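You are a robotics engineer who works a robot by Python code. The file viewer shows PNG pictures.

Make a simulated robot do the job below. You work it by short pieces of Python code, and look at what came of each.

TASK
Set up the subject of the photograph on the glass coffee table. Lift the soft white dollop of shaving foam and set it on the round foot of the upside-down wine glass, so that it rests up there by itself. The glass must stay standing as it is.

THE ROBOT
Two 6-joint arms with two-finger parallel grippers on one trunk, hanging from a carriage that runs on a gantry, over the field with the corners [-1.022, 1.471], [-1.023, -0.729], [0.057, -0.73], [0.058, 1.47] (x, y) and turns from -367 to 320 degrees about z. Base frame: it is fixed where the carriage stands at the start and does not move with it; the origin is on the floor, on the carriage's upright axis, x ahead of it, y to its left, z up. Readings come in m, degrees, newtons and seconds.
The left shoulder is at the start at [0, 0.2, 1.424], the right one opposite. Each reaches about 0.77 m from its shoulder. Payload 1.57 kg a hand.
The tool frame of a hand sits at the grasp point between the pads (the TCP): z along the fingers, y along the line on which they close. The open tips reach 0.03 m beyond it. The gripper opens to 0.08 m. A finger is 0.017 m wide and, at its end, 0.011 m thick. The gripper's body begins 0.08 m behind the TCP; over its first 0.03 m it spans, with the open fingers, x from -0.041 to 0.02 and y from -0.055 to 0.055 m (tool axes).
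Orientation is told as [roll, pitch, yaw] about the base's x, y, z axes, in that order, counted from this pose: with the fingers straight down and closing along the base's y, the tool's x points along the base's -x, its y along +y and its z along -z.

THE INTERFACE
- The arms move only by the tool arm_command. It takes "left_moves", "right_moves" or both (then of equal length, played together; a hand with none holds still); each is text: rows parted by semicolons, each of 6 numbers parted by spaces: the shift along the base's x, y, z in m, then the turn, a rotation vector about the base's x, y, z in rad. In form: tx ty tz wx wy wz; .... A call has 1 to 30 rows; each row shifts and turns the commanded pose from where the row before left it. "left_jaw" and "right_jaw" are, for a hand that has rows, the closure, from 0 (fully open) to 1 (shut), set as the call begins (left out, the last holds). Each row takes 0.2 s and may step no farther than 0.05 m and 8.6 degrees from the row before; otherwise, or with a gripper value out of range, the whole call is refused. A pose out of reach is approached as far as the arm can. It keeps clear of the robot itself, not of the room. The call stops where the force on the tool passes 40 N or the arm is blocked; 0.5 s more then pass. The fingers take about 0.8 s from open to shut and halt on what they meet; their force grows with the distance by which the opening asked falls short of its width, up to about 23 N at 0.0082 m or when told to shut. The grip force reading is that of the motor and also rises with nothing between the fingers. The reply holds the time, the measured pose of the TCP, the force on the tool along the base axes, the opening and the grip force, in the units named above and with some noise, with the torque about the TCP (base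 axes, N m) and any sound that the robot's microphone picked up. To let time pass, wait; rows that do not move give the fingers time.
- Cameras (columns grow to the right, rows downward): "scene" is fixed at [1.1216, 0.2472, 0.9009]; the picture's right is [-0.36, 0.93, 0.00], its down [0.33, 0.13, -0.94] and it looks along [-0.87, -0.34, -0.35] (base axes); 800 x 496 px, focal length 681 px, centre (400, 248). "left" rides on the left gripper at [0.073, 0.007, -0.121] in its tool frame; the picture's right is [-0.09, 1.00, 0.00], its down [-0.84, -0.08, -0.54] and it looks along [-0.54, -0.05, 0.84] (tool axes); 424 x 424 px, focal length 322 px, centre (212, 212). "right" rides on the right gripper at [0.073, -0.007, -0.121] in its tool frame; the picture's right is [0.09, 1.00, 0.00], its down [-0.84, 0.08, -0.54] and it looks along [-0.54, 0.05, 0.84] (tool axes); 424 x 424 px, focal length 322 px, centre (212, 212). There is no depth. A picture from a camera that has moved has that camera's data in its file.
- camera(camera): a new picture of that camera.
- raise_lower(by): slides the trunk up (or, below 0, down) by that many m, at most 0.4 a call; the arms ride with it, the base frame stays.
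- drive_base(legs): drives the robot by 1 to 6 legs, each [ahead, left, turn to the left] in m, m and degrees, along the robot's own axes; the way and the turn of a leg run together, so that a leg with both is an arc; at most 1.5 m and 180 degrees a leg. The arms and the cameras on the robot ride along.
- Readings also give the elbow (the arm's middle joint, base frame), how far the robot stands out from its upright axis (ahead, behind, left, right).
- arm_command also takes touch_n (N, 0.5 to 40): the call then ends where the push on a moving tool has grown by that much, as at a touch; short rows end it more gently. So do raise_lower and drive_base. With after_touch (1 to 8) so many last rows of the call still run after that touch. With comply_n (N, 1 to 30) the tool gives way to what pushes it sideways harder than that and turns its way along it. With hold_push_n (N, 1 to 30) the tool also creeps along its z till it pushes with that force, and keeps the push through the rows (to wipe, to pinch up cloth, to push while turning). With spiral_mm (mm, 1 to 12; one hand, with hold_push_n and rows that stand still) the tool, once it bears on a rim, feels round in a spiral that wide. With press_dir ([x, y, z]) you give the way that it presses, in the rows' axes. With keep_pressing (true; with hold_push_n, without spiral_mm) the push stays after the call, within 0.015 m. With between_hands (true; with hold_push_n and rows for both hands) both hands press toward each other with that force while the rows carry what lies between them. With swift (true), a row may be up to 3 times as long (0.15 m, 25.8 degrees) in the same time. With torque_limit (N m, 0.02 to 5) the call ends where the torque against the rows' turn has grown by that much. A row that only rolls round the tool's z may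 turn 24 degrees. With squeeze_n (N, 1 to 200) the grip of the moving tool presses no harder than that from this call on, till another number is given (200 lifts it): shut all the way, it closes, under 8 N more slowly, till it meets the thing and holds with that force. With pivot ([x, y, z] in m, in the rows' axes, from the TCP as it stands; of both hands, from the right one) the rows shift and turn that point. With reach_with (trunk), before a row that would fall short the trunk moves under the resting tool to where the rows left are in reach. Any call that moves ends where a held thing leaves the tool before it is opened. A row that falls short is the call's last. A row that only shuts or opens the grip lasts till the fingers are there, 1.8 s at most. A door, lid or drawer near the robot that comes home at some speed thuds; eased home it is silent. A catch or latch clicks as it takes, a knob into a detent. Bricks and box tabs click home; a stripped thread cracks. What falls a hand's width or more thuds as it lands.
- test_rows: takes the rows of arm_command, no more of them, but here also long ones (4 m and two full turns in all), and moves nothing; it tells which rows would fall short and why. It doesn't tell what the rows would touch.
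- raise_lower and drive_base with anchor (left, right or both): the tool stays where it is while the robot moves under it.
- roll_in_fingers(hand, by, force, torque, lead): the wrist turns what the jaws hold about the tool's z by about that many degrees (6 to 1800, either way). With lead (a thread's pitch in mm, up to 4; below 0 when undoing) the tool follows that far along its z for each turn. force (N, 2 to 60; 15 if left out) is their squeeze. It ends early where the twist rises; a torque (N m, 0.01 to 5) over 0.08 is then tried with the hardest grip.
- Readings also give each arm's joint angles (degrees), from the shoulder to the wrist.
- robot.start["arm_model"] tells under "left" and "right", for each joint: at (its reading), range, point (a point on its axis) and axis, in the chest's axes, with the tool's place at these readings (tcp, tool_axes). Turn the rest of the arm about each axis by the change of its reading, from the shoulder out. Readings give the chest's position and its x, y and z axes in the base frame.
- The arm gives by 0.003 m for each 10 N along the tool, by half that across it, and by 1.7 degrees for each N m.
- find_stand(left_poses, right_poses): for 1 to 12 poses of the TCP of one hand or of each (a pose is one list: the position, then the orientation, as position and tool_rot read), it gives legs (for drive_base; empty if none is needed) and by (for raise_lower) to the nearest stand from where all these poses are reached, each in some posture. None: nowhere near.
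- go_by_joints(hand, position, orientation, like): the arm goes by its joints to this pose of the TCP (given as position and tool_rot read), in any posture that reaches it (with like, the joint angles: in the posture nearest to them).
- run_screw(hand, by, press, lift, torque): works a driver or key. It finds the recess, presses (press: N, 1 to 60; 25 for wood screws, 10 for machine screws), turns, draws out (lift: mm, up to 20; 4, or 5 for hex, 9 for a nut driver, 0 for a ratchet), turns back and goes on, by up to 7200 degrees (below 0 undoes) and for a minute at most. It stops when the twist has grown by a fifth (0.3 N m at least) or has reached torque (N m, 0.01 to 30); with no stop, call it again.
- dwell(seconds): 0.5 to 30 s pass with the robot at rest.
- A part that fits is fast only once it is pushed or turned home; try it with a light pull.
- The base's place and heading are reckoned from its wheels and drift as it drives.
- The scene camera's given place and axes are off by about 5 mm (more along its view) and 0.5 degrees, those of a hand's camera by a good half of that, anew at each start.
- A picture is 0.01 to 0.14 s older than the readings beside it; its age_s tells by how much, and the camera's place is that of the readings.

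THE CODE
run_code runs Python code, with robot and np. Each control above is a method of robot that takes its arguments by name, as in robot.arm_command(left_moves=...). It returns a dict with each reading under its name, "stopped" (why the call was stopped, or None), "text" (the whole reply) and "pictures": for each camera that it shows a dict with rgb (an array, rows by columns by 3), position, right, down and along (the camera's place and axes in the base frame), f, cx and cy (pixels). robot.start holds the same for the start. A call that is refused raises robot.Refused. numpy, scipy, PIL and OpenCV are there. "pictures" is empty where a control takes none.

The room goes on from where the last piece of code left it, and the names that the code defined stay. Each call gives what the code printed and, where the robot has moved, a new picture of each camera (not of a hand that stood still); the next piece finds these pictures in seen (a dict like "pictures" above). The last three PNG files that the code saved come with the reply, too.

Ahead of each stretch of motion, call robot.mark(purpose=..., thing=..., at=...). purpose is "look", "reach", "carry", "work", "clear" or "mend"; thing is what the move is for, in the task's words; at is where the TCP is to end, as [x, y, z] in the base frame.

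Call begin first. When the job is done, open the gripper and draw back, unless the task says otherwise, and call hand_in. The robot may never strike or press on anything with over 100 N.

Request:
begin()

```text
The code runs in /workdir/runs/start0.
t: 0.0
left_position: [0.2289, 0.1997, 0.7369]
left_tool_rot: [0.1, -0.1, 0.0]
left_ft_force: [-0.2, -0.2, 1.0]
left_wrist_torque: [-0.02, 0.0, -0.01]
left_gripper_width: 0.08
left_grasp_force: 0.0
left_joint angles: [0.0, 4.2, 0.0, 50.9, 0.0, -55.0, 0.0]
left_elbow: [0.0559, 0.2008, 1.1245]
right_position: [0.234, -0.1465, 0.7396]
right_tool_rot: [-0.1, 0.1, -0.1]
right_ft_force: [-0.5, -0.3, 0.2]
right_wrist_torque: [0.0, -0.01, -0.01]
right_gripper_width: 0.0798
right_grasp_force: 0.1
right_joint angles: [-12.9, 6.1, 0.0, 48.9, 0.0, -55.0, 12.9]
right_elbow: [0.0639, -0.1845, 1.1263]
trunk travel left (down, up): [-0.583, 0.053]
robot x, y, heading: [0.0003, 0.002, 0.0]
stands out: [0.29, 0.094, 0.263, 0.275]
chest position: [-0.0003, 0.0002, 1.4237]
chest axes: [[1.0, 0.0, 0.0], [0.0, 1.0, 0.0], [0.0, 0.0, 1.0]]
at 0 s; pictures: scene, right, left
```

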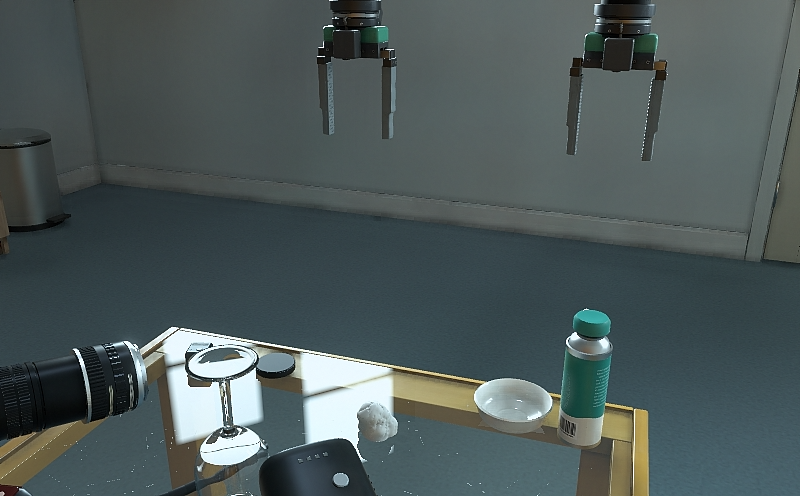

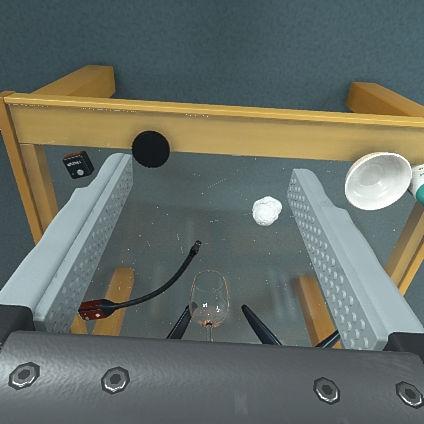

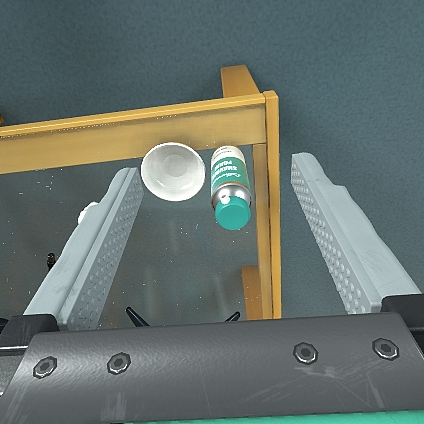

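```python
from PIL import Image
S=robot.start
print(S.keys())
P=S['pictures']
for k,p in P.items():
    print(k,{a:(np.round(b,4) if a!='rgb' else b.shape) for a,b in p.items()})
def crop(p,box,sc,name):
    im=Image.fromarray(p['rgb']).crop(box)
    im=im.resize((int(im.width*sc),int(im.height*sc)),Image.BICUBIC); im.save(name)
crop(P['scene'],(130,310,430,496),4,'a.png')
crop(P['right'],(140,160,330,350),5,'b.png')
crop(P['left'],(0,130,200,330),4,'c.png')
print(S['arm_model'])
```

```text
dict_keys(['stopped', 'text', 't', 'left_position', 'left_tool_rot', 'left_ft_force', 'left_wrist_torque', 'left_gripper_width', 'left_grasp_force', 'left_joint angles', 'left_elbow', 'right_position', 'right_tool_rot', 'right_ft_force', 'right_wrist_torque', 'right_gripper_width', 'right_grasp_force', 'right_joint angles', 'right_elbow', 'trunk travel left (down, up)', 'robot x, y, heading', 'stands out', 'chest position', 'chest axes', 'pictures', 'arm_model'])
scene {'position': array([1.1216, 0.2472, 0.9009]), 'right': array([-0.362 ,  0.9322,  0.    ]), 'down': array([ 0.3256,  0.1264, -0.937 ]), 'along': array([-0.8735, -0.3392, -0.3493]), 'f': np.float64(681.4), 'cx': np.float64(400.0), 'cy': np.float64(248.0), 'age_s': np.float64(0.02), 'rgb': (496, 800, 3)}
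right {'position': array([ 0.1604, -0.1537,  0.8603]), 'right': array([-9.100e-02,  9.958e-01, -7.000e-04]), 'down': array([0.8357, 0.0768, 0.5438]), 'along': array([ 0.5416,  0.049 , -0.8392]), 'f': np.float64(322.1), 'cx': np.float64(212.0), 'cy': np.float64(212.0), 'age_s': np.float64(0.034), 'rgb': (424, 424, 3)}
left {'position': array([0.1561, 0.2055, 0.8591]), 'right': array([9.250e-02, 9.957e-01, 1.000e-04]), 'down': array([ 0.8355, -0.0777,  0.5439]), 'along': array([ 0.5415, -0.0502, -0.8391]), 'f': np.float64(322.1), 'cx': np.float64(212.0), 'cy': np.float64(212.0), 'age_s': np.float64(0.018), 'rgb': (424, 424, 3)}
{'left': {'at': [0.0, 4.18, 0.0, 50.91, 0.0, -55.0, 0.0], 'range': [[-107.0, 107.0], [-66.0, 124.0], [0.0, 0.0], [2.0, 147.0], [-164.0, 164.0], [-55.0, 115.0], [-172.0, 172.0]], 'point': [[0.0, 0.1996, 0.0952], [0.0, 0.1996, 0.0], [0.0066, 0.1996, -0.0906], [0.0554, 0.1996, -0.2996], [0.098, 0.1996, -0.3701], [0.2291, 0.1996, -0.4616], [0.2292, 0.1996, -0.5316]], 'axis': [[0.0, 0.0, 1.0], [0.0, -1.0, 0.0], [0.0, 0.0, 0.0], [0.0, -1.0, 0.0], [-0.8201, 0.0, 0.5723], [0.0, -1.0, 0.0], [-0.0016, 0.0, 1.0]], 'slides': [False, False, False, False, False, False, False], 'tcp': [0.2295, 0.1996, -0.6866], 'tool_axes': [[-1.0, 0.0001, -0.0016], [0.0001, 1.0, 0.0], [0.0016, 0.0, -1.0]]}, 'right': {'at': [-12.91, 6.11, 0.0, 48.89, -0.01, -55.0, 12.91], 'range': [[-107.0, 107.0], [-66.0, 124.0], [0.0, 0.0], [2.0, 147.0], [-164.0, 164.0], [-55.0, 115.0], [-172.0, 172.0]], 'point': [[0.0, -0.1996, 0.0952], [0.0, -0.1996, 0.0], [0.0094, -0.1974, -0.0903], [0.0638, -0.1849, -0.2976], [0.1052, -0.1755, -0.3681], [0.2329, -0.1462, -0.4598], [0.2329, -0.1462, -0.5298]], 'axis': [[0.0, 0.0, -1.0], [0.2234, -0.9747, 0.0], [0.0, 0.0, 0.0], [0.2234, -0.9747, 0.0], [0.7985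, 0.183, -0.5735], [0.2234, -0.9747, 0.0001], [0.0001, -0.0001, -1.0]], 'slides': [False, False, False, False, False, False, False], 'tcp': [0.2329, -0.1462, -0.6848], 'tool_axes': [[-1.0, 0.0, -0.0001], [0.0, 1.0, -0.0001], [0.0001, -0.0001, -1.0]]}}
at 0 s; pictures: a.png, b.png, c.png
```

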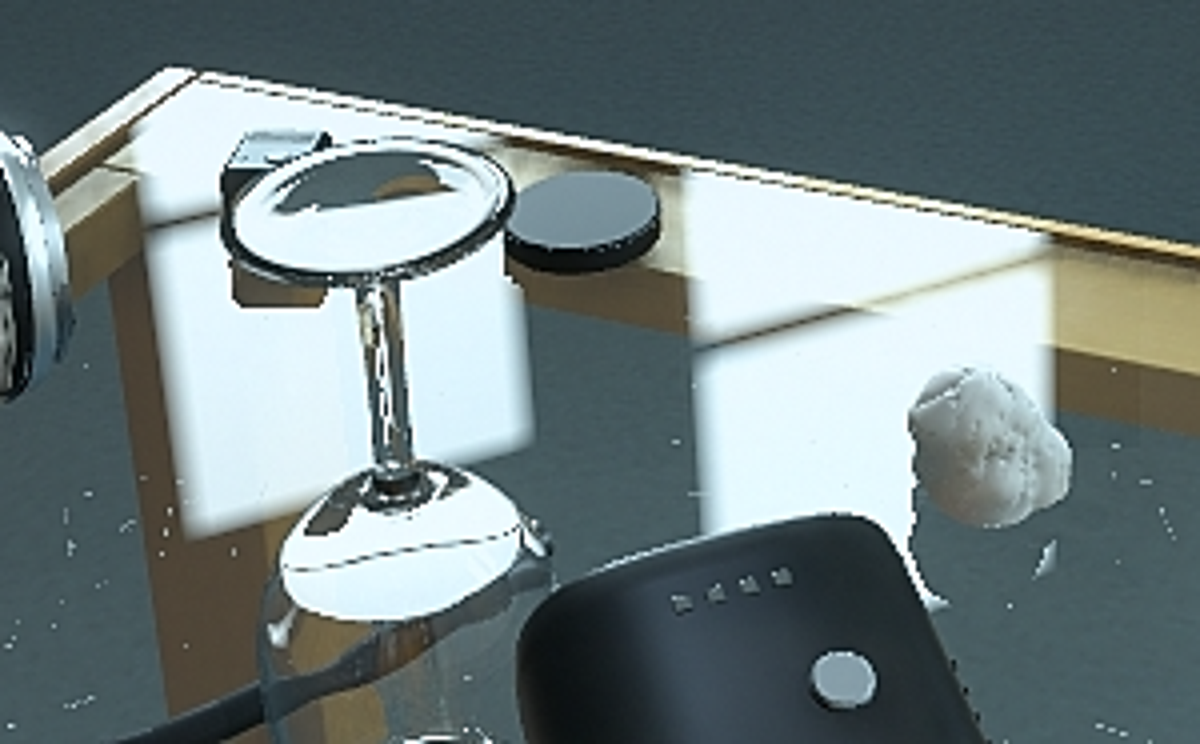

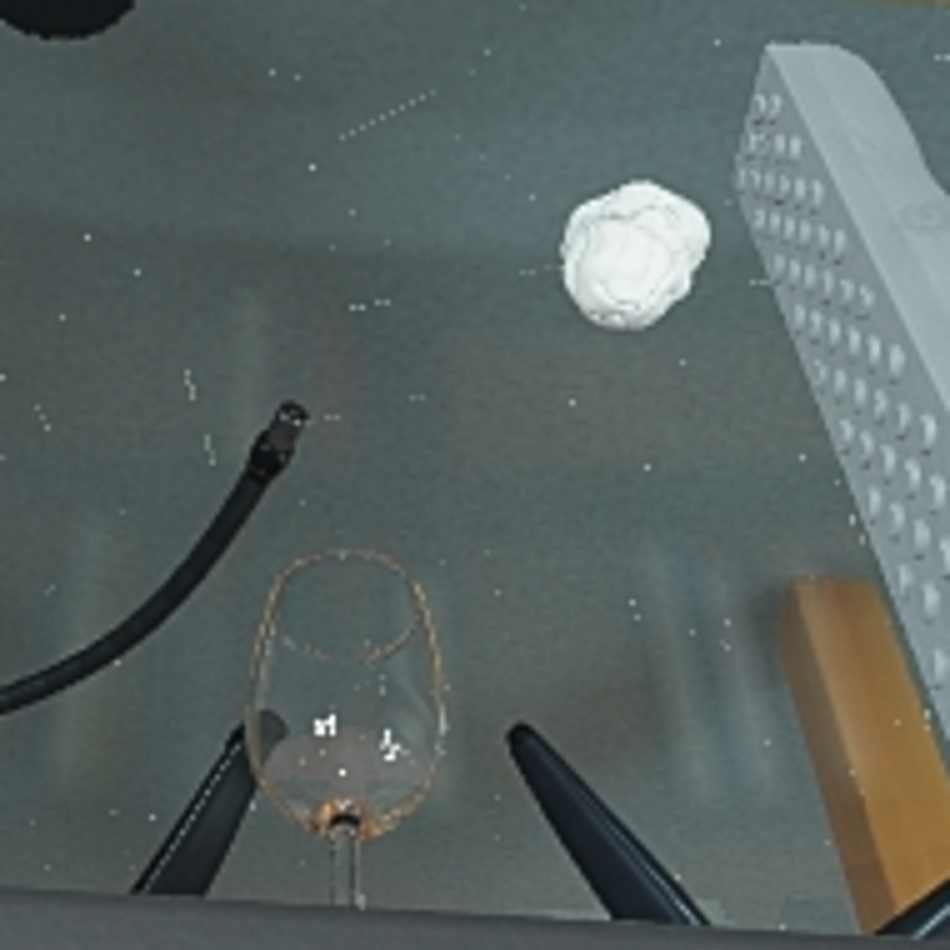

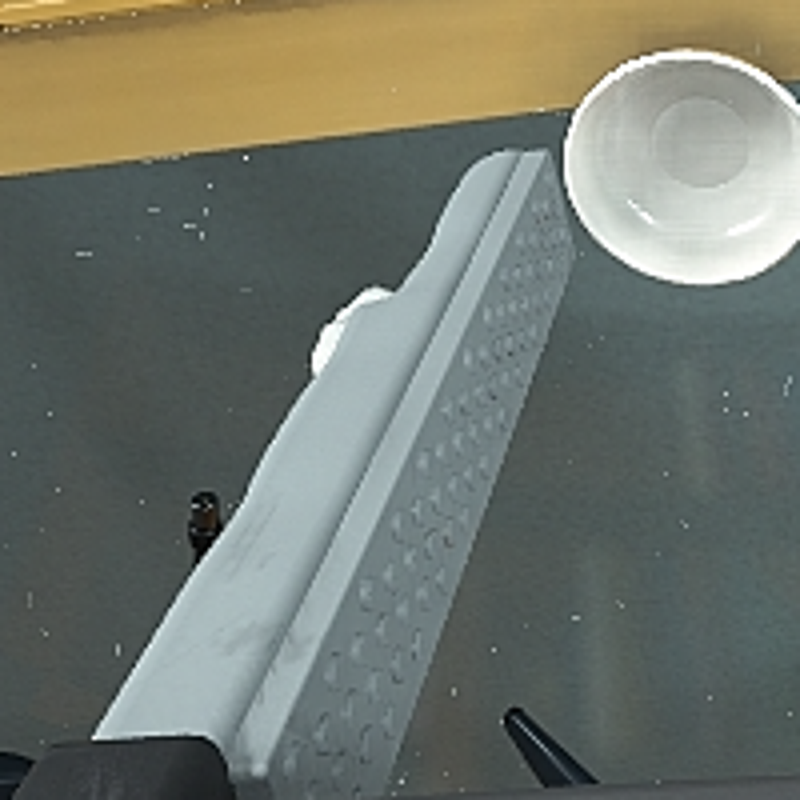

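```python
def ray(p,u,v):
    d=np.array(p['along'])+(u-p['cx'])/p['f']*np.array(p['right'])+(v-p['cy'])/p['f']*np.array(p['down'])
    return np.array(p['position']),d/np.linalg.norm(d)
def tri(*obs):
    A=np.zeros((3,3));b=np.zeros(3);R=[ray(*o) for o in obs]
    for o,d in R:
        M=np.eye(3)-np.outer(d,d);A+=M;b+=M@o
    x=np.linalg.solve(A,b)
    return np.round(x,4),[round(float(np.linalg.norm(np.cross(x-o,d))),4) for o,d in R]
def proj(p,x):
    r=np.array(x)-p['position'];z=r@p['along']
    return np.array([p['cx']+p['f']*(r@p['right'])/z,p['cy']+p['f']*(r@p['down'])/z])
def onz(p,u,v,z):
    o,d=ray(p,u,v);return o+d*(z-o[2])/d[2]
sc,R0,L0=P['scene'],P['right'],P['left']
print('foam',tri((sc,377.5,422),(R0,267,211)))
print('stem',tri((sc,230,432),(R0,209,324.5)))
print('cap',tri((sc,276,362),(R0,151,150)))
print('bowl',tri((sc,513,400),(R0,378,181),(L0,173.5,171.5)))
print('bowl',tri((R0,378,181),(L0,173.5,171.5)))
print('can top',tri((sc,592,317),(L0,233,215)))
print('lighter tip',tri((R0,198,243),(L0,51,256)), tri((sc,263,441),(R0,198,243),(L0,51,256)))
print('corner',tri((sc,174,327),(R0,3,92)), tri((sc,647,410),(L0,275,91)))
crop(sc,(0,280,400,496),3,'a.png');crop(sc,(400,280,800,496),3,'b.png');crop(R0,(0,0,424,424),2.5,'c.png')
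```

```text
foam (array([ 0.4516, -0.0377,  0.3958]), [0.0053, 0.0053])
stem (array([ 0.6436, -0.1184,  0.4866]), [0.0036, 0.0036])
cap (array([ 0.362 , -0.237 ,  0.3902]), [0.0069, 0.0069])
bowl (array([0.3676, 0.1202, 0.413 ]), [0.0099, 0.0037, 0.007])
bowl (array([0.3683, 0.1264, 0.4094]), [0.0013, 0.0013])
can top (array([0.3659, 0.2035, 0.5448]), [0.0073, 0.0073])
lighter tip (array([ 0.5407, -0.1457,  0.3793]), [0.0018, 0.0018]) (array([ 0.5363, -0.1484,  0.3885]), [0.0107, 0.0026, 0.0084])
corner (array([ 0.3029, -0.4627,  0.3721]), [0.0143, 0.0143]) (array([0.2699, 0.2796, 0.3766]), [0.0061, 0.0061])
at 0 s; pictures: a.png, b.png, c.png
```

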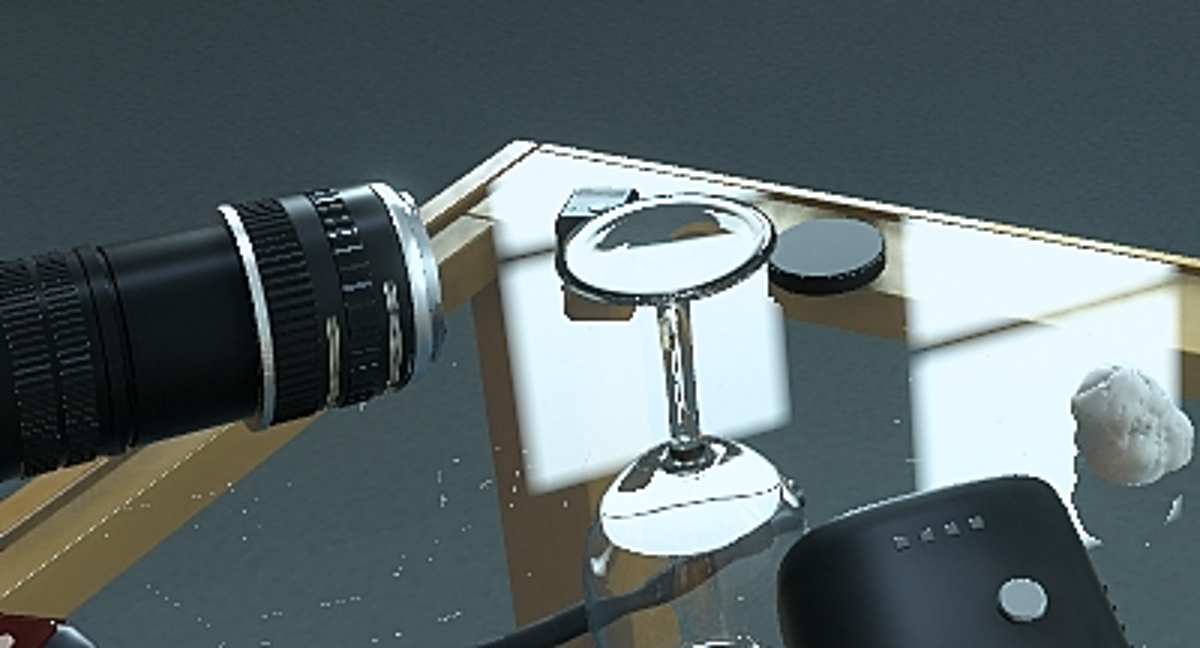

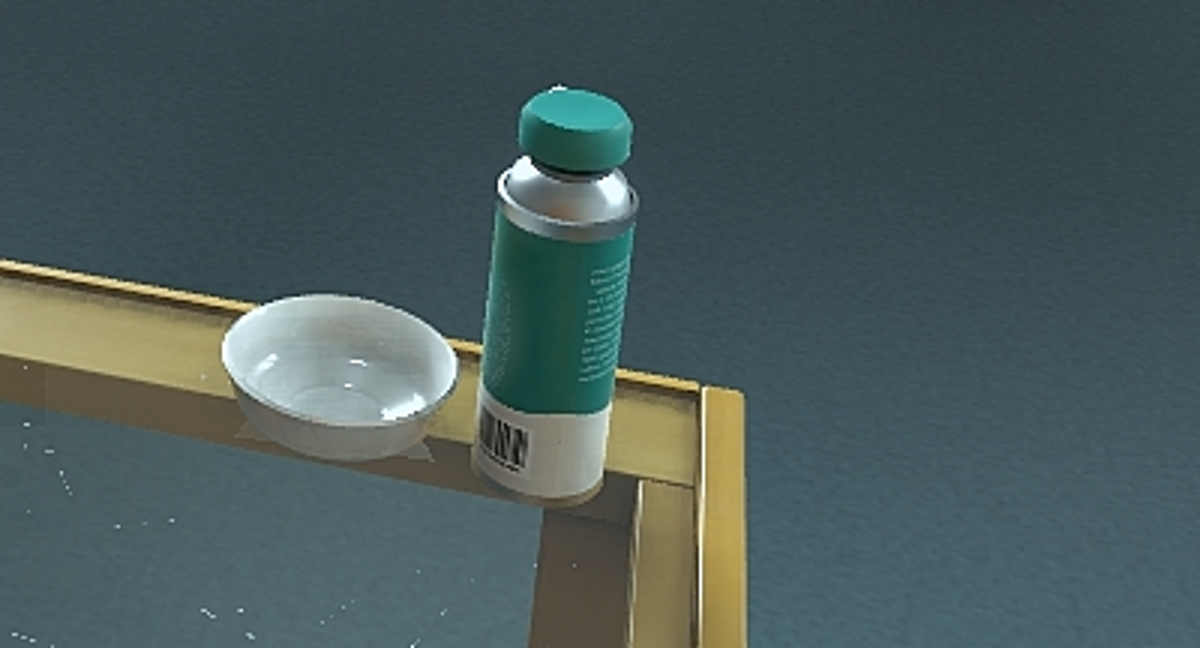

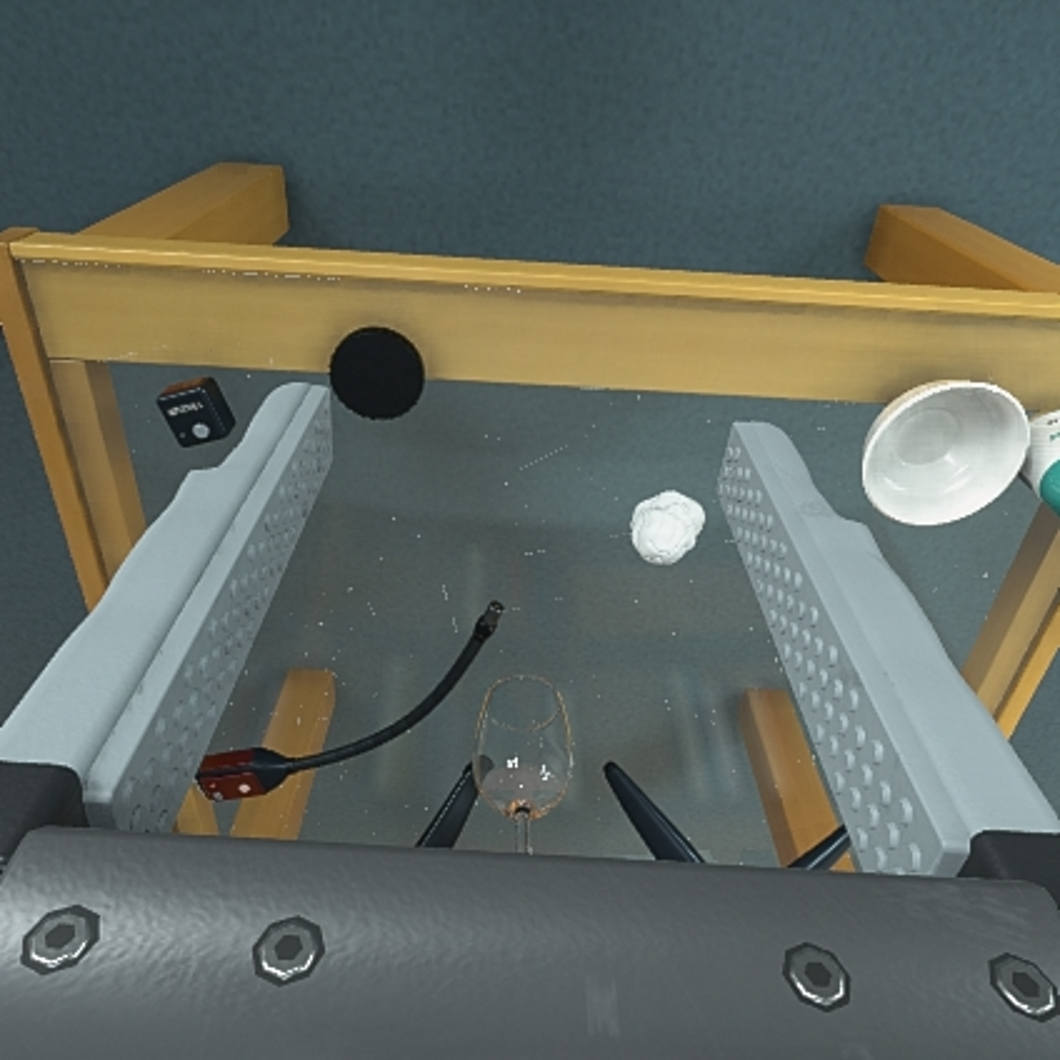

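```python
for z in (0.55,0.56,0.565,0.57,0.58): print(z,onz(sc,222,362,z).round(4), np.linalg.norm(onz(sc,185.5,368,z)-onz(sc,258.5,357,z)))
for z in (0.37,0.375,0.38):print('rim',onz(R0,209.5,281,z).round(4))
for tilt in (0,15,25,35,45):
    try:
        r=robot.find_stand(right_poses=[[0.452,-0.038,0.405,0,-tilt,0],[0.452,-0.038,0.55,0,-tilt,0],[0.644,-0.118,0.595,0,-tilt,0],[0.644,-0.118,0.65,0,-tilt,0]])
        print(tilt,r['text'] if isinstance(r,dict) else r)
    except Exception as e: print(tilt,e)
crop(sc,(300,0,420,150),7,'a.png');crop(sc,(550,20,690,170),7,'b.png')
```

```text
0.55 [ 0.6193 -0.1422  0.55  ] 0.07225310616245667
0.56 [ 0.6336 -0.1311  0.56  ] 0.07019402647700615
0.565 [ 0.6407 -0.1255  0.565 ] 0.06916448663428096
0.57 [ 0.6479 -0.12    0.57  ] 0.06813494679155574
0.58 [ 0.6622 -0.1089  0.58  ] 0.0660758671061053
rim [ 0.6498 -0.1145  0.37  ]
rim [ 0.6448 -0.1149  0.375 ]
rim [ 0.6398 -0.1153  0.38  ]
0 legs: None
by: None
15 legs: None
by: None
25 legs: [[0.0541, -0.2998, 0.0], [0.0, 0.0, 60.0]]
by: -0.5
35 legs: [[0.0542, -0.1498, 0.0], [0.0, 0.0, 30.0]]
by: -0.5
45 legs: [[0.0542, -0.0748, 0.0], [0.0, 0.0, 15.0]]
by: -0.5
at 0 s; pictures: scene, a.png, b.png
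```

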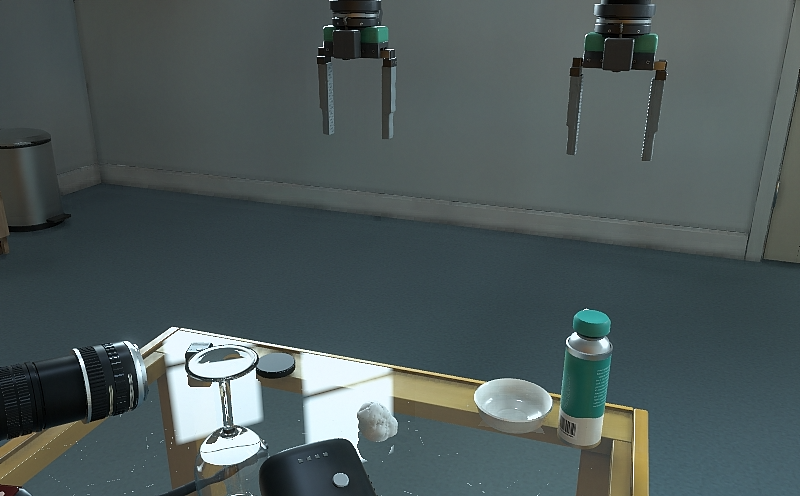

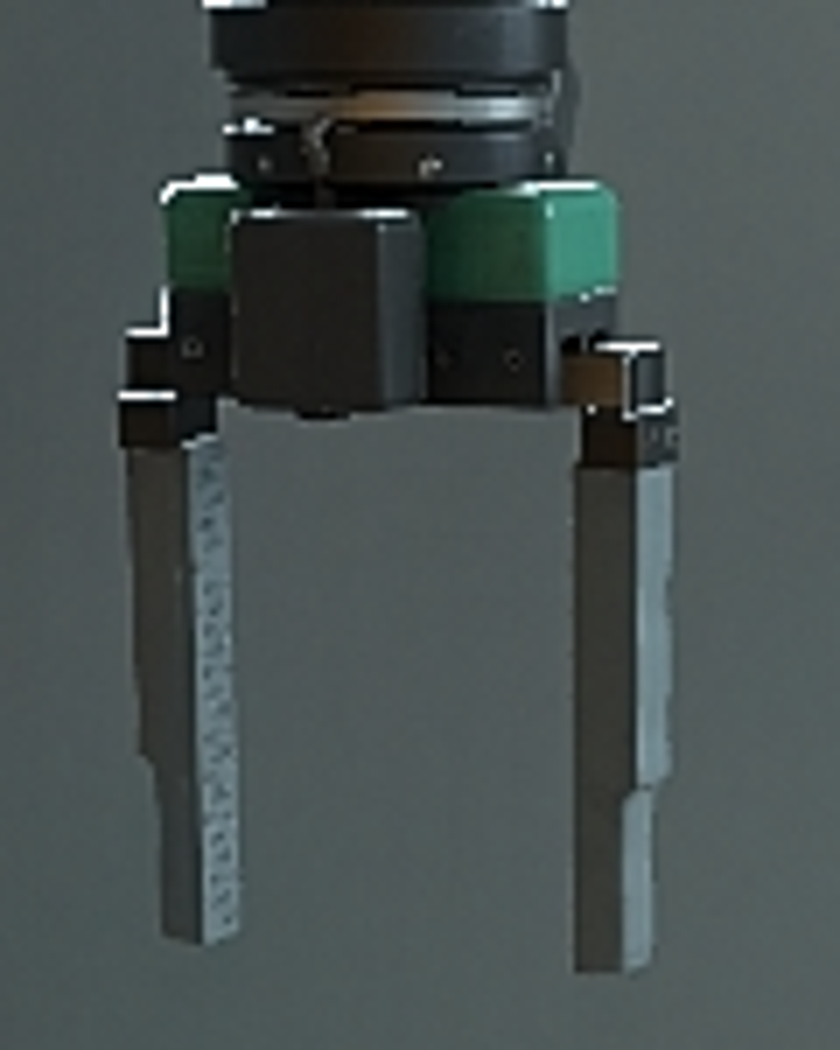

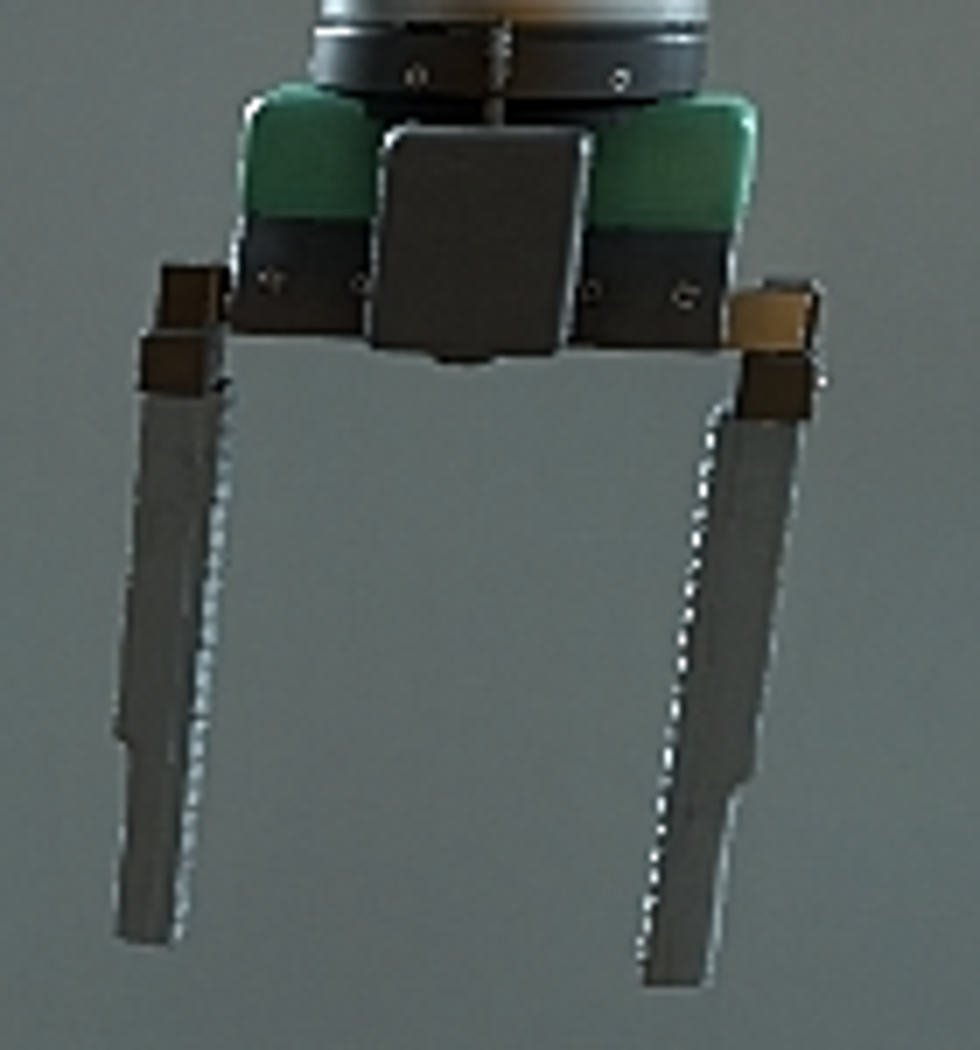

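```python
from scipy.spatial.transform import Rotation as Rot
from scipy.optimize import least_squares
R_home=np.diag([-1.,1,-1])
def Rtool(rpy): return Rot.from_euler('xyz',rpy,degrees=True).as_matrix()@R_home
def tp(S,h,v): return np.array(S[h+'_position'])+Rtool(S[h+'_tool_rot'])@np.array(v)
# front (base +x) inner tip corners
obs_t=[('right',[-0.0085,-0.04,0.03],(300+203/7,943/7)),('right',[-0.0085,0.04,0.03],(300+575/7,970/7)),
('left',[-0.0085,-0.04,0.03],(550+170/7,20+944/7)),('left',[-0.0085,0.04,0.03],(550+644/7,20+984/7))]
for h,v,uv in obs_t: print(h,proj(sc,tp(S,h,v)).round(1),np.round(uv,1))
for nm,p in (('right',R0),('left',L0)):
    for v in ([0.0085,-0.04,0.03],[0.0085,0.04,0.03],[-0.0085,-0.04,0.03],[-0.0085,0.04,0.03]): print(nm,v,proj(p,tp(S,nm,v)).round(1))
AM=S['arm_model']
def fk(h,q):
    m=AM[h];Rm=np.eye(3);t=np.zeros(3);pts=[]
    for i in range(7):
        a=np.array(m['axis'][i]);p=np.array(m['point'][i]);pts.append(Rm@p+t)
        if np.linalg.norm(a)<.5: continue
        Ri=Rot.from_rotvec(a*np.radians(q[i]-m['at'][i])).as_matrix()
        t=t+Rm@(p-Ri@p);Rm=Rm@Ri
    return Rm@np.array(m['tcp'])+t,Rm@np.array(m['tool_axes']).T,pts
def ik(h,pos,rpy,base,q0=None):
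    Rb=Rot.from_euler('z',base[3],degrees=True).as_matrix()
    p=Rb.T@(np.array(pos)-np.array(base[:3]));Rt=Rb.T@Rtool(rpy)
    idx=[0,1,3,4,5,6];rg=np.array(AM[h]['range'])[idx]
    def f(x):
        q=np.zeros(7);q[idx]=x;a,b,_=fk(h,q)
        return np.r_[(a-p)*1000,Rot.from_matrix(b@Rt.T).as_rotvec()*200]
    x0=np.array([20,10,45,0,-35,0.]) if q0 is None else q0
    r=least_squares(f,x0,bounds=(rg[:,0],rg[:,1]))
    return r.x.round(0),round(float(np.linalg.norm(r.fun)),1)
for base in ([0.05,0.0,1.03,50],[0.05,0.0,1.03,60],[0.05,0.05,1.03,60],[0.05,0.05,1.06,60],[0.05,0.05,1.03,45]):
  for tilt in (20,30):
    print(base,tilt)
    for pos in ([0.452,-0.038,0.405],[0.452,-0.038,0.52],[0.55,-0.08,0.64],[0.644,-0.118,0.64],[0.644,-0.118,0.6]):
        print('   ',pos,ik('right',pos,[0,-tilt,0],base))
crop(R0,(90,135,340,215),5,'a.png');crop(L0,(90,135,340,215),5,'b.png')
```

```text
right [340.3 135.6] [329.  134.7]
right [391.8 139.8] [382.1 138.6]
left [586.9 156.3] [574.3 154.9]
left [653.2 161.4] [642.  160.6]
right [0.0085, -0.04, 0.03] [134.5 151.3]
right [0.0085, 0.04, 0.03] [292.8 165. ]
right [-0.0085, -0.04, 0.03] [135.7 181.7]
right [-0.0085, 0.04, 0.03] [285.5 193.9]
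left [0.0085, -0.04, 0.03] [134.6 162.2]
left [0.0085, 0.04, 0.03] [292.2 148.6]
left [-0.0085, -0.04, 0.03] [141.6 191.1]
left [-0.0085, 0.04, 0.03] [290.9 179. ]
[0.05, 0.0, 1.03, 50] 20
    [0.452, -0.038, 0.405] (array([ 22.,  -9.,  80., -11., -53.,  33.]), 0.0)
    [0.452, -0.038, 0.52] (array([ 26., -24., 110.,  -8., -55.,  26.]), 50.7)
    [0.55, -0.08, 0.64] (array([ 41., -18., 120.,  -3., -55.,   9.]), 105.9)
    [0.644, -0.118, 0.64] (array([ 48.,   3.,  99.,  -1., -55.,   1.]), 106.2)
    [0.644, -0.118, 0.6] (array([ 48.,   6.,  91.,  -1., -55.,   2.]), 87.0)
[0.05, 0.0, 1.03, 50] 30
    [0.452, -0.038, 0.405] (array([ 17., -13.,  79., -24., -42.,  48.]), 0.0)
    [0.452, -0.038, 0.52] (array([ 20., -24., 111., -16., -55.,  34.]), 24.9)
    [0.55, -0.08, 0.64] (array([ 40., -18., 122.,  -5., -55.,  10.]), 74.9)
    [0.644, -0.118, 0.64] (array([ 48.,   1., 103.,  -1., -55.,   2.]), 75.3)
    [0.644, -0.118, 0.6] (array([ 48.,   3.,  96.,  -1., -55.,   2.]), 56.7)
[0.05, 0.0, 1.03, 60] 20
    [0.452, -0.038, 0.405] (array([ 38., -15.,  85.,  -9., -52.,  27.]), 0.0)
    [0.452, -0.038, 0.52] (array([ 41., -29., 114.,  -6., -55.,  20.]), 44.6)
    [0.55, -0.08, 0.64] (array([ 56., -23., 124.,  -1., -55.,   4.]), 103.0)
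    [0.644, -0.118, 0.64] (array([ 63.,  -2., 104.,   1., -55.,  -3.]), 107.3)
    [0.644, -0.118, 0.6] (array([ 63.,   1.,  96.,   1., -55.,  -3.]), 88.7)
[0.05, 0.0, 1.03, 60] 30
    [0.452, -0.038, 0.405] (array([ 32., -19.,  83., -22., -39.,  42.]), 0.0)
    [0.452, -0.038, 0.52] (array([ 35., -29., 115., -13., -55.,  28.]), 17.3)
    [0.55, -0.08, 0.64] (array([ 56., -23., 126.,  -2., -55.,   4.]), 71.6)
    [0.644, -0.118, 0.64] (array([ 63.,  -3., 108.,   2., -55.,  -3.]), 76.2)
    [0.644, -0.118, 0.6] (array([ 63.,  -1., 101.,   2., -55.,  -3.]), 58.0)
[0.05, 0.05, 1.03, 60] 20
    [0.452, -0.038, 0.405] (array([ 56., -17.,  86.,  -2., -49.,   5.]), 0.0)
    [0.452, -0.038, 0.52] (array([ 56., -30., 115.,  -1., -55.,   4.]), 40.0)
    [0.55, -0.08, 0.64] (array([ 66., -22., 124.,   2., -55.,  -6.]), 103.3)
    [0.644, -0.118, 0.64] (array([ 70.,  -1., 103.,   4., -55., -10.]), 107.9)
    [0.644, -0.118, 0.6] (array([ 71.,   2.,  95.,   4., -55., -11.]), 89.1)
[0.05, 0.05, 1.03, 60] 30
    [0.452, -0.038, 0.405] (array([ 54., -21.,  84.,  -5., -34.,   9.]), 0.0)
    [0.452, -0.038, 0.52] (array([ 55., -31., 118.,  -3., -55.,   6.]), 8.7)
    [0.55, -0.08, 0.64] (array([ 67., -22., 126.,   3., -55.,  -7.]), 72.0)
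    [0.644, -0.118, 0.64] (array([ 71.,  -2., 106.,   6., -55., -11.]), 77.3)
    [0.644, -0.118, 0.6] (array([ 72.,   0.,  99.,   6., -55., -12.]), 59.1)
[0.05, 0.05, 1.06, 60] 20
    [0.452, -0.038, 0.405] (array([ 56., -14.,  75.,  -2., -42.,   6.]), 0.0)
    [0.452, -0.038, 0.52] (array([ 56., -27., 109.,  -1., -55.,   4.]), 27.8)
    [0.55, -0.08, 0.64] (array([ 66., -20., 119.,   2., -55.,  -6.]), 90.9)
    [0.644, -0.118, 0.64] (array([ 71.,   1.,  97.,   4., -55., -11.]), 93.9)
    [0.644, -0.118, 0.6] (array([ 71.,   5.,  88.,   4., -55., -11.]), 74.3)
[0.05, 0.05, 1.06, 60] 30
    [0.452, -0.038, 0.405] (array([ 54., -17.,  73.,  -7., -26.,  11.]), 0.0)
    [0.452, -0.038, 0.52] (array([ 54., -28., 111.,  -4., -53.,   7.]), 0.0)
    [0.55, -0.08, 0.64] (array([ 67., -21., 121.,   3., -55.,  -7.]), 59.6)
    [0.644, -0.118, 0.64] (array([ 72.,  -0., 101.,   6., -55., -12.]), 63.7)
    [0.644, -0.118, 0.6] (array([ 72.,   2.,  93.,   7., -55., -13.]), 44.8)
[0.05, 0.05, 1.03, 45] 20
    [0.452, -0.038, 0.405] (array([ 29., -10.,  81.,  -7., -52.,  20.]), 0.0)
    [0.452, -0.038, 0.52] (array([ 31., -24., 110.,  -5., -55.,  15.]), 47.3)
    [0.55, -0.08, 0.64] (array([ 43., -16., 118.,  -1., -55.,   2.]), 105.9)
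    [0.644, -0.118, 0.64] (array([ 49.,   6.,  95.,   1., -55.,  -4.]), 105.2)
    [0.644, -0.118, 0.6] (array([ 49.,   9.,  87.,   1., -55.,  -4.]), 85.6)
[0.05, 0.05, 1.03, 45] 30
    [0.452, -0.038, 0.405] (array([ 25., -14.,  80., -16., -38.,  30.]), 0.0)
    [0.452, -0.038, 0.52] (array([ 27., -24., 112., -10., -55.,  21.]), 18.0)
    [0.55, -0.08, 0.64] (array([ 43., -16., 121.,  -1., -55.,   2.]), 74.4)
    [0.644, -0.118, 0.64] (array([ 49.,   4., 100.,   2., -55.,  -4.]), 74.5)
    [0.644, -0.118, 0.6] (array([ 49.,   6.,  92.,   2., -55.,  -5.]), 55.6)
at 0 s; pictures: a.png, b.png
```

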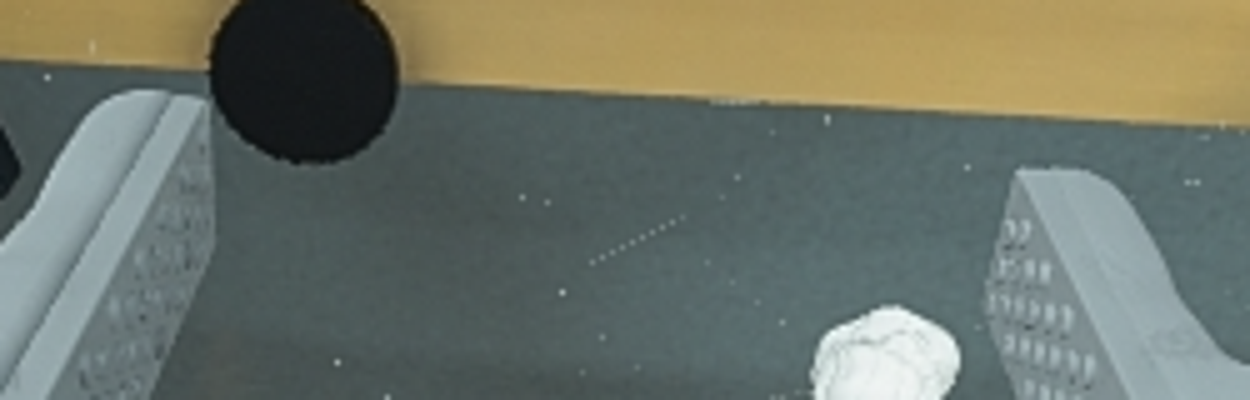

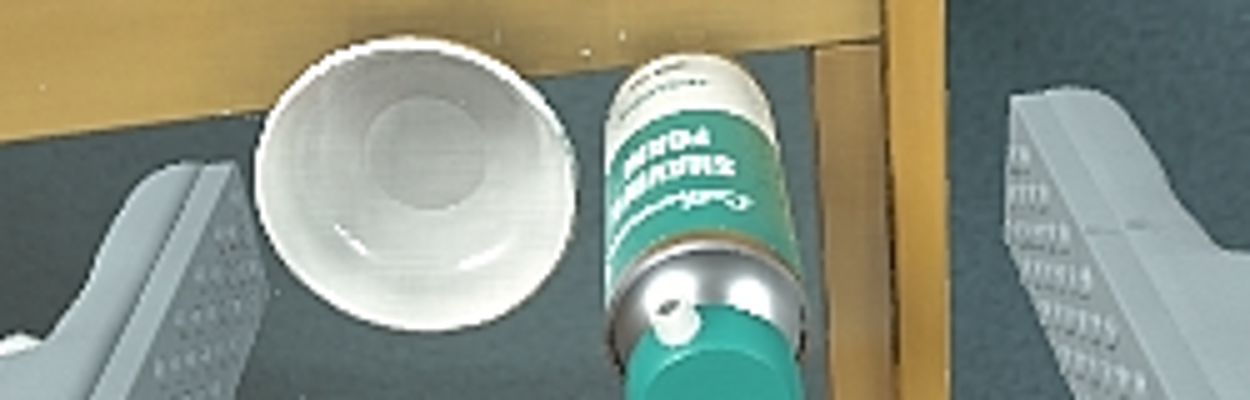

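```python
def adj(p,x):
    # x: 3 pos + 3 rot, in camera axes
    M=np.c_[p['right'],p['down'],p['along']]
    q=dict(p);q['position']=np.array(p['position'])+M@x[:3]
    M2=M@Rot.from_rotvec(x[3:6]).as_matrix()
    q['right'],q['down'],q['along']=M2.T
    return q
known=[('s',tp(S,h,v),uv) for h,v,uv in obs_t]
known+=[('r',tp(S,'right',[0.0085,-0.04,0.03]),(90+209/5,135+98/5)),('r',tp(S,'right',[0.0085,0.04,0.03]),(90+1018/5,135+169/5)),
('r',tp(S,'right',[-0.0085,-0.04,0.03]),(90+215/5,135+246/5)),('r',tp(S,'right',[-0.0085,0.04,0.03]),(90+984/5,135+313/5)),
('l',tp(S,'left',[0.0085,-0.04,0.03]),(90+234/5,135+163/5)),('l',tp(S,'left',[0.0085,0.04,0.03]),(90+1011/5,135+95/5)),
('l',tp(S,'left',[-0.0085,-0.04,0.03]),(90+270/5,135+300/5)),('l',tp(S,'left',[-0.0085,0.04,0.03]),(90+1005/5,135+243/5))]
free={'foam':[('s',377.5,422),('r',267,211)],'stem':[('s',230,432),('r',209,324.5)],'cap':[('s',276,365),('r',151,149)],
'bowl':[('s',513.3,400),('r',378,181),('l',173.2,171.7)],'can':[('s',592,317),('l',233,215)],'tip':[('r',198,243),('l',51,256)],'cor':[('s',647.5,410.5),('l',275,91)]}
def run():
    names=list(free)
    x0=np.r_[np.zeros(18),np.concatenate([tri(*[({'s':sc,'r':R0,'l':L0}[c],u,v) for c,u,v in free[n]])[0] for n in names])]
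    def f(x):
        C={'s':adj(sc,x[:6]),'r':adj(R0,x[6:12]),'l':adj(L0,x[12:18])}
        r=[x[:3]/[.005,.005,.008],x[3:6]/np.radians(.5),x[6:9]/.003,x[9:12]/np.radians(.3),x[12:15]/.003,x[15:18]/np.radians(.3)]
        for c,X,uv in known: r.append((proj(C[c],X)-uv)/1.0)
        for i,n in enumerate(names):
            for c,u,v in free[n]: r.append((proj(C[c],x[18+3*i:21+3*i])-(u,v))/1.0)
        return np.concatenate(r)
    r=least_squares(f,x0);print(r.cost)
    for i,n in enumerate(names):print(n,r.x[18+3*i:21+3*i].round(4))
    print(r.x[:18].reshape(3,6).round(4));return r.x
X=run();xs,xr=X[:6],X[6:12]
scA,R0A=adj(sc,xs),adj(R0,xr)
for z in (0.555,0.56,0.565,0.57): print(z,onz(scA,222,362,z).round(4))
for z in (0.37,0.375,0.38):print('rim',onz(R0A,209.5,281,z).round(4))
for tilt in (20,25,30):
  for b in ([0.05,0.05,55],):
    print(tilt,b)
    for z,pos in ((1.05,[0.452,-0.03,0.405]),(1.05,[0.43,-0.03,0.47]),(1.08,[0.452,-0.03,0.405]),(1.08,[0.43,-0.03,0.5]),(1.22,[0.452,-0.03,0.56]),(1.22,[0.55,-0.08,0.64]),(1.22,[0.644,-0.118,0.64]),(1.22,[0.644,-0.118,0.59]),(1.2,[0.644,-0.118,0.64]),(1.2,[0.644,-0.118,0.59])):
        print('   ',z,pos,ik('right',pos,[0,-tilt,0],[b[0],b[1],z,b[2]]))
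```

```text
7.959560316876861
foam [ 0.447  -0.0316  0.3926]
stem [ 0.6366 -0.1138  0.4837]
cap [ 0.357  -0.2305  0.3845]
bowl [0.3649 0.1243 0.4107]
can [0.364  0.2097 0.5438]
tip [ 0.5348 -0.1445  0.3826]
cor [0.2684 0.2875 0.3733]
[[ 0.0048  0.0006 -0.0003 -0.001   0.0102  0.0022]
 [ 0.0001 -0.0016  0.0033  0.0034  0.0021 -0.0025]
 [-0.0006 -0.0025 -0.0025 -0.0019 -0.0006  0.0007]]
0.555 [ 0.6232 -0.1249  0.555 ]
0.56 [ 0.6304 -0.1194  0.56  ]
0.565 [ 0.6376 -0.114   0.565 ]
0.57 [ 0.6448 -0.1085  0.57  ]
rim [ 0.6432 -0.1132  0.37  ]
rim [ 0.6383 -0.1136  0.375 ]
rim [ 0.6333 -0.114   0.38  ]
20 [0.05, 0.05, 55]
    1.05 [0.452, -0.03, 0.405] (array([ 43., -13.,  77.,  -6., -45.,  15.]), 0.0)
    1.05 [0.43, -0.03, 0.47] (array([ 42., -23., 100.,  -5., -55.,  15.]), 10.4)
    1.08 [0.452, -0.03, 0.405] (array([ 43.,  -8.,  64.,  -7., -37.,  17.]), 0.0)
    1.08 [0.43, -0.03, 0.5] (array([ 42., -23., 100.,  -5., -55.,  15.]), 10.4)
    1.22 [0.452, -0.03, 0.56] (array([ 43., -11.,  71.,  -6., -41.,  16.]), 0.0)
    1.22 [0.55, -0.08, 0.64] (array([ 58.,  -2.,  81.,   1., -55.,  -4.]), 15.7)
    1.22 [0.644, -0.118, 0.64] (array([ 64.,  21.,  52.,   4., -54., -10.]), 0.0)
    1.22 [0.644, -0.118, 0.59] (array([ 64.,  34.,  14.,   6., -28., -13.]), 7.7)
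    1.2 [0.644, -0.118, 0.64] (array([ 64.,  20.,  57.,   4., -55., -10.]), 12.2)
    1.2 [0.644, -0.118, 0.59] (array([ 64.,  28.,  33.,   5., -41., -12.]), 0.0)
25 [0.05, 0.05, 55]
    1.05 [0.452, -0.03, 0.405] (array([ 41., -15.,  77.,  -9., -38.,  20.]), 0.0)
    1.05 [0.43, -0.03, 0.47] (array([ 39., -24., 101.,  -8., -53.,  19.]), 0.0)
    1.08 [0.452, -0.03, 0.405] (array([ 41., -10.,  64., -12., -29.,  22.]), 0.0)
    1.08 [0.43, -0.03, 0.5] (array([ 39., -24., 101.,  -8., -53.,  19.]), 0.0)
    1.22 [0.452, -0.03, 0.56] (array([ 41., -13.,  71., -10., -34.,  21.]), 0.0)
    1.22 [0.55, -0.08, 0.64] (array([ 59.,  -3.,  84.,   2., -55.,  -4.]), 1.2)
    1.22 [0.644, -0.118, 0.64] (array([ 64.,  18.,  56.,   5., -49., -12.]), 0.0)
    1.22 [0.644, -0.118, 0.59] (array([ 64.,  32.,  14.,  10., -22., -18.]), 2.6)
    1.2 [0.644, -0.118, 0.64] (array([ 64.,  16.,  64.,   5., -55., -11.]), 1.0)
    1.2 [0.644, -0.118, 0.59] (array([ 64.,  23.,  40.,   6., -38., -13.]), 0.0)
30 [0.05, 0.05, 55]
    1.05 [0.452, -0.03, 0.405] (array([ 40., -16.,  75., -15., -31.,  26.]), 0.0)
    1.05 [0.43, -0.03, 0.47] (array([ 37., -27., 100., -13., -45.,  25.]), 0.0)
    1.08 [0.452, -0.03, 0.405] (array([ 40., -12.,  62., -20., -22.,  32.]), 0.0)
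    1.08 [0.43, -0.03, 0.5] (array([ 37., -27., 100., -13., -45.,  25.]), 0.0)
    1.22 [0.452, -0.03, 0.56] (array([ 40., -14.,  69., -17., -27.,  29.]), 0.0)
    1.22 [0.55, -0.08, 0.64] (array([ 59.,  -6.,  84.,   3., -48.,  -5.]), 0.0)
    1.22 [0.644, -0.118, 0.64] (array([ 65.,  14.,  59.,   7., -44., -13.]), 0.0)
    1.22 [0.644, -0.118, 0.59] (array([ 65.,  28.,  20.,  15., -19., -23.]), 0.0)
    1.2 [0.644, -0.118, 0.64] (array([ 65.,  12.,  67.,   6., -50., -12.]), 0.0)
    1.2 [0.644, -0.118, 0.59] (array([ 65.,  19.,  43.,   9., -33., -16.]), 0.0)
at 0 s; pictures: none, as the robot has not moved
```

```python
b=[0.05,0.0,40];ok=True
for z,pos in ((1.424,[0.40,-0.035,0.82]),(1.084,[0.40,-0.035,0.48]),(1.084,[0.44,-0.03,0.405]),(1.19,[0.44,-0.03,0.52]),(1.19,[0.5,-0.06,0.61]),(1.19,[0.55,-0.08,0.625]),(1.19,[0.63,-0.114,0.625]),(1.19,[0.63,-0.114,0.59])):
    r=ik('right',pos,[0,-30,0],[b[0],b[1],z,b[2]]);print(z,pos,r)
robot.mark(purpose='reach',thing='dollop of shaving foam',at=[0.44,-0.032,0.408])
r=robot.drive_base(legs=[[0.048,-0.012,40]])
print(r['text'])
```

```text
1.424 [0.4, -0.035, 0.82] (array([ -7., -16.,  87., -27., -53.,  60.]), 0.0)
1.084 [0.4, -0.035, 0.48] (array([ -7., -16.,  87., -27., -53.,  60.]), 0.0)
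1.084 [0.44, -0.03, 0.405] (array([  1.,   1.,  47., -40., -30.,  71.]), 0.0)
1.19 [0.44, -0.03, 0.52] (array([  1.,  -1.,  53., -36., -33.,  67.]), 0.0)
1.19 [0.5, -0.06, 0.61] (array([ 16.,  -5.,  84., -15., -51.,  31.]), 0.0)
1.19 [0.55, -0.08, 0.625] (array([ 24.,   2.,  80., -10., -53.,  20.]), 0.0)
1.19 [0.63, -0.114, 0.625] (array([ 33.,  17.,  58.,  -5., -46.,   9.]), 0.0)
1.19 [0.63, -0.114, 0.59] (array([ 33.,  23.,  39.,  -6., -32.,  11.]), 0.0)
t: 2.3
left_position: [0.0982, 0.3043, 0.7373]
left_tool_rot: [-0.1, -0.1, 39.3]
left_ft_force: [0.4, 0.8, 0.3]
left_wrist_torque: [0.01, -0.02, 0.0]
left_gripper_width: 0.08
left_grasp_force: 0.1
left_joint angles: [0.0, 4.2, 0.0, 50.9, 0.0, -55.0, 0.0]
left_elbow: [-0.0361, 0.1921, 1.1231]
right_position: [0.3211, 0.0397, 0.7389]
right_tool_rot: [-0.1, 0.0, 39.4]
right_ft_force: [-0.8, -0.2, 0.5]
right_wrist_torque: [-0.01, 0.03, 0.03]
right_gripper_width: 0.0798
right_grasp_force: 0.0
right_joint angles: [-12.9, 6.1, 0.0, 48.9, 0.0, -55.0, 12.9]
right_elbow: [0.216, -0.0951, 1.122]
trunk travel left (down, up): [-0.583, 0.053]
robot x, y, heading: [0.0478, 0.0056, 39.3]
stands out: [0.29, 0.094, 0.263, 0.275]
chest position: [0.0491, 0.0042, 1.4257]
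chest axes: [[0.7731, 0.6343, 0.0], [-0.6343, 0.7731, 0.0], [0.0, 0.0, 1.0]]
at 2 s; pictures: scene, right, left
```

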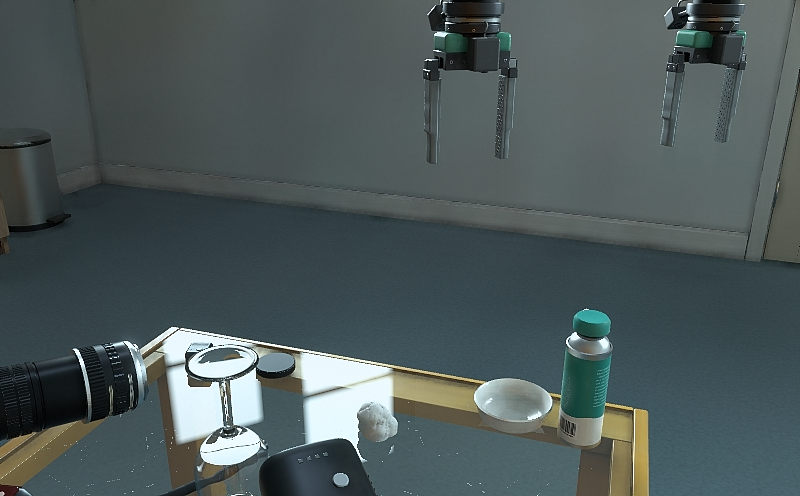

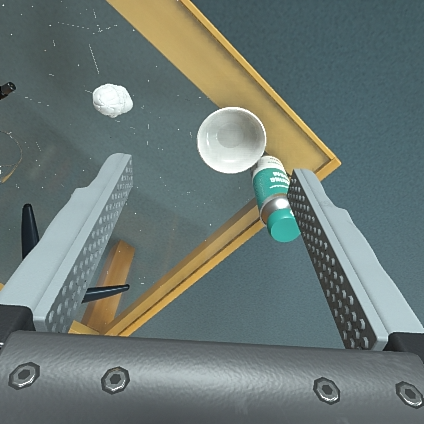

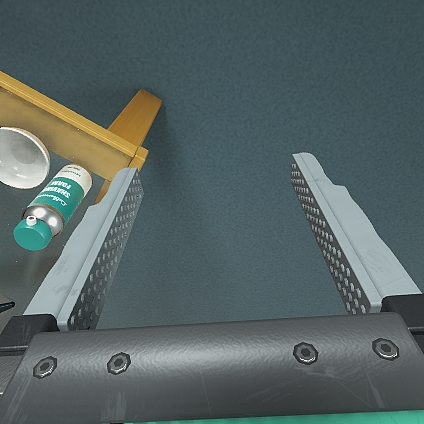

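```python
S1=r;P1=dict(seen);R1=P1['right'];R1A=adj(R1,xr)
print(tri((scA,377.5,422),(R0A,267,211),(R1A,112.5,100)))
import cv2
def outline(p,box,thr,z):
    g=p['rgb'][box[1]:box[3],box[0]:box[2]].min(axis=2)
    g=cv2.resize(g,None,fx=4,fy=4,interpolation=cv2.INTER_CUBIC)
    c=max(cv2.findContours((g>thr).astype(np.uint8),cv2.RETR_EXTERNAL,cv2.CHAIN_APPROX_NONE)[0],key=cv2.contourArea)[:,0]
    uv=(c+.5)/4+box[:2]
    return uv,np.array([onz(p,u,v,z) for u,v in uv])
for p,box in ((R0A,(245,190,286,232)),(R1A,(85,78,140,122))):
    uv,W=outline(p,box,170,0.39)
    print(W.mean(0).round(4))
    for a in range(-45,91,15):
        n=np.array([-np.sin(np.radians(a)),np.cos(np.radians(a)),0]);s=W@n;print(a,round(s.max()-s.min(),4),end='; ')
    print()
crop(R1,(80,70,145,135),12,'a.png');crop(sc,(345,390,410,455),12,'b.png')
```

```text
(array([ 0.4465, -0.0313,  0.3922]), [0.0002, 0.0011, 0.0013])
[ 0.4509 -0.0326  0.39  ]
-45 0.0545; -30 0.0525; -15 0.0503; 0 0.0491; 15 0.0503; 30 0.0522; 45 0.0535; 60 0.0541; 75 0.0559; 90 0.0582; 
[ 0.4501 -0.0318  0.39  ]
-45 0.0455; -30 0.0448; -15 0.0463; 0 0.051; 15 0.0545; 30 0.0554; 45 0.0556; 60 0.0538; 75 0.052; 90 0.0508;
at 2 s; pictures: a.png, b.png
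```

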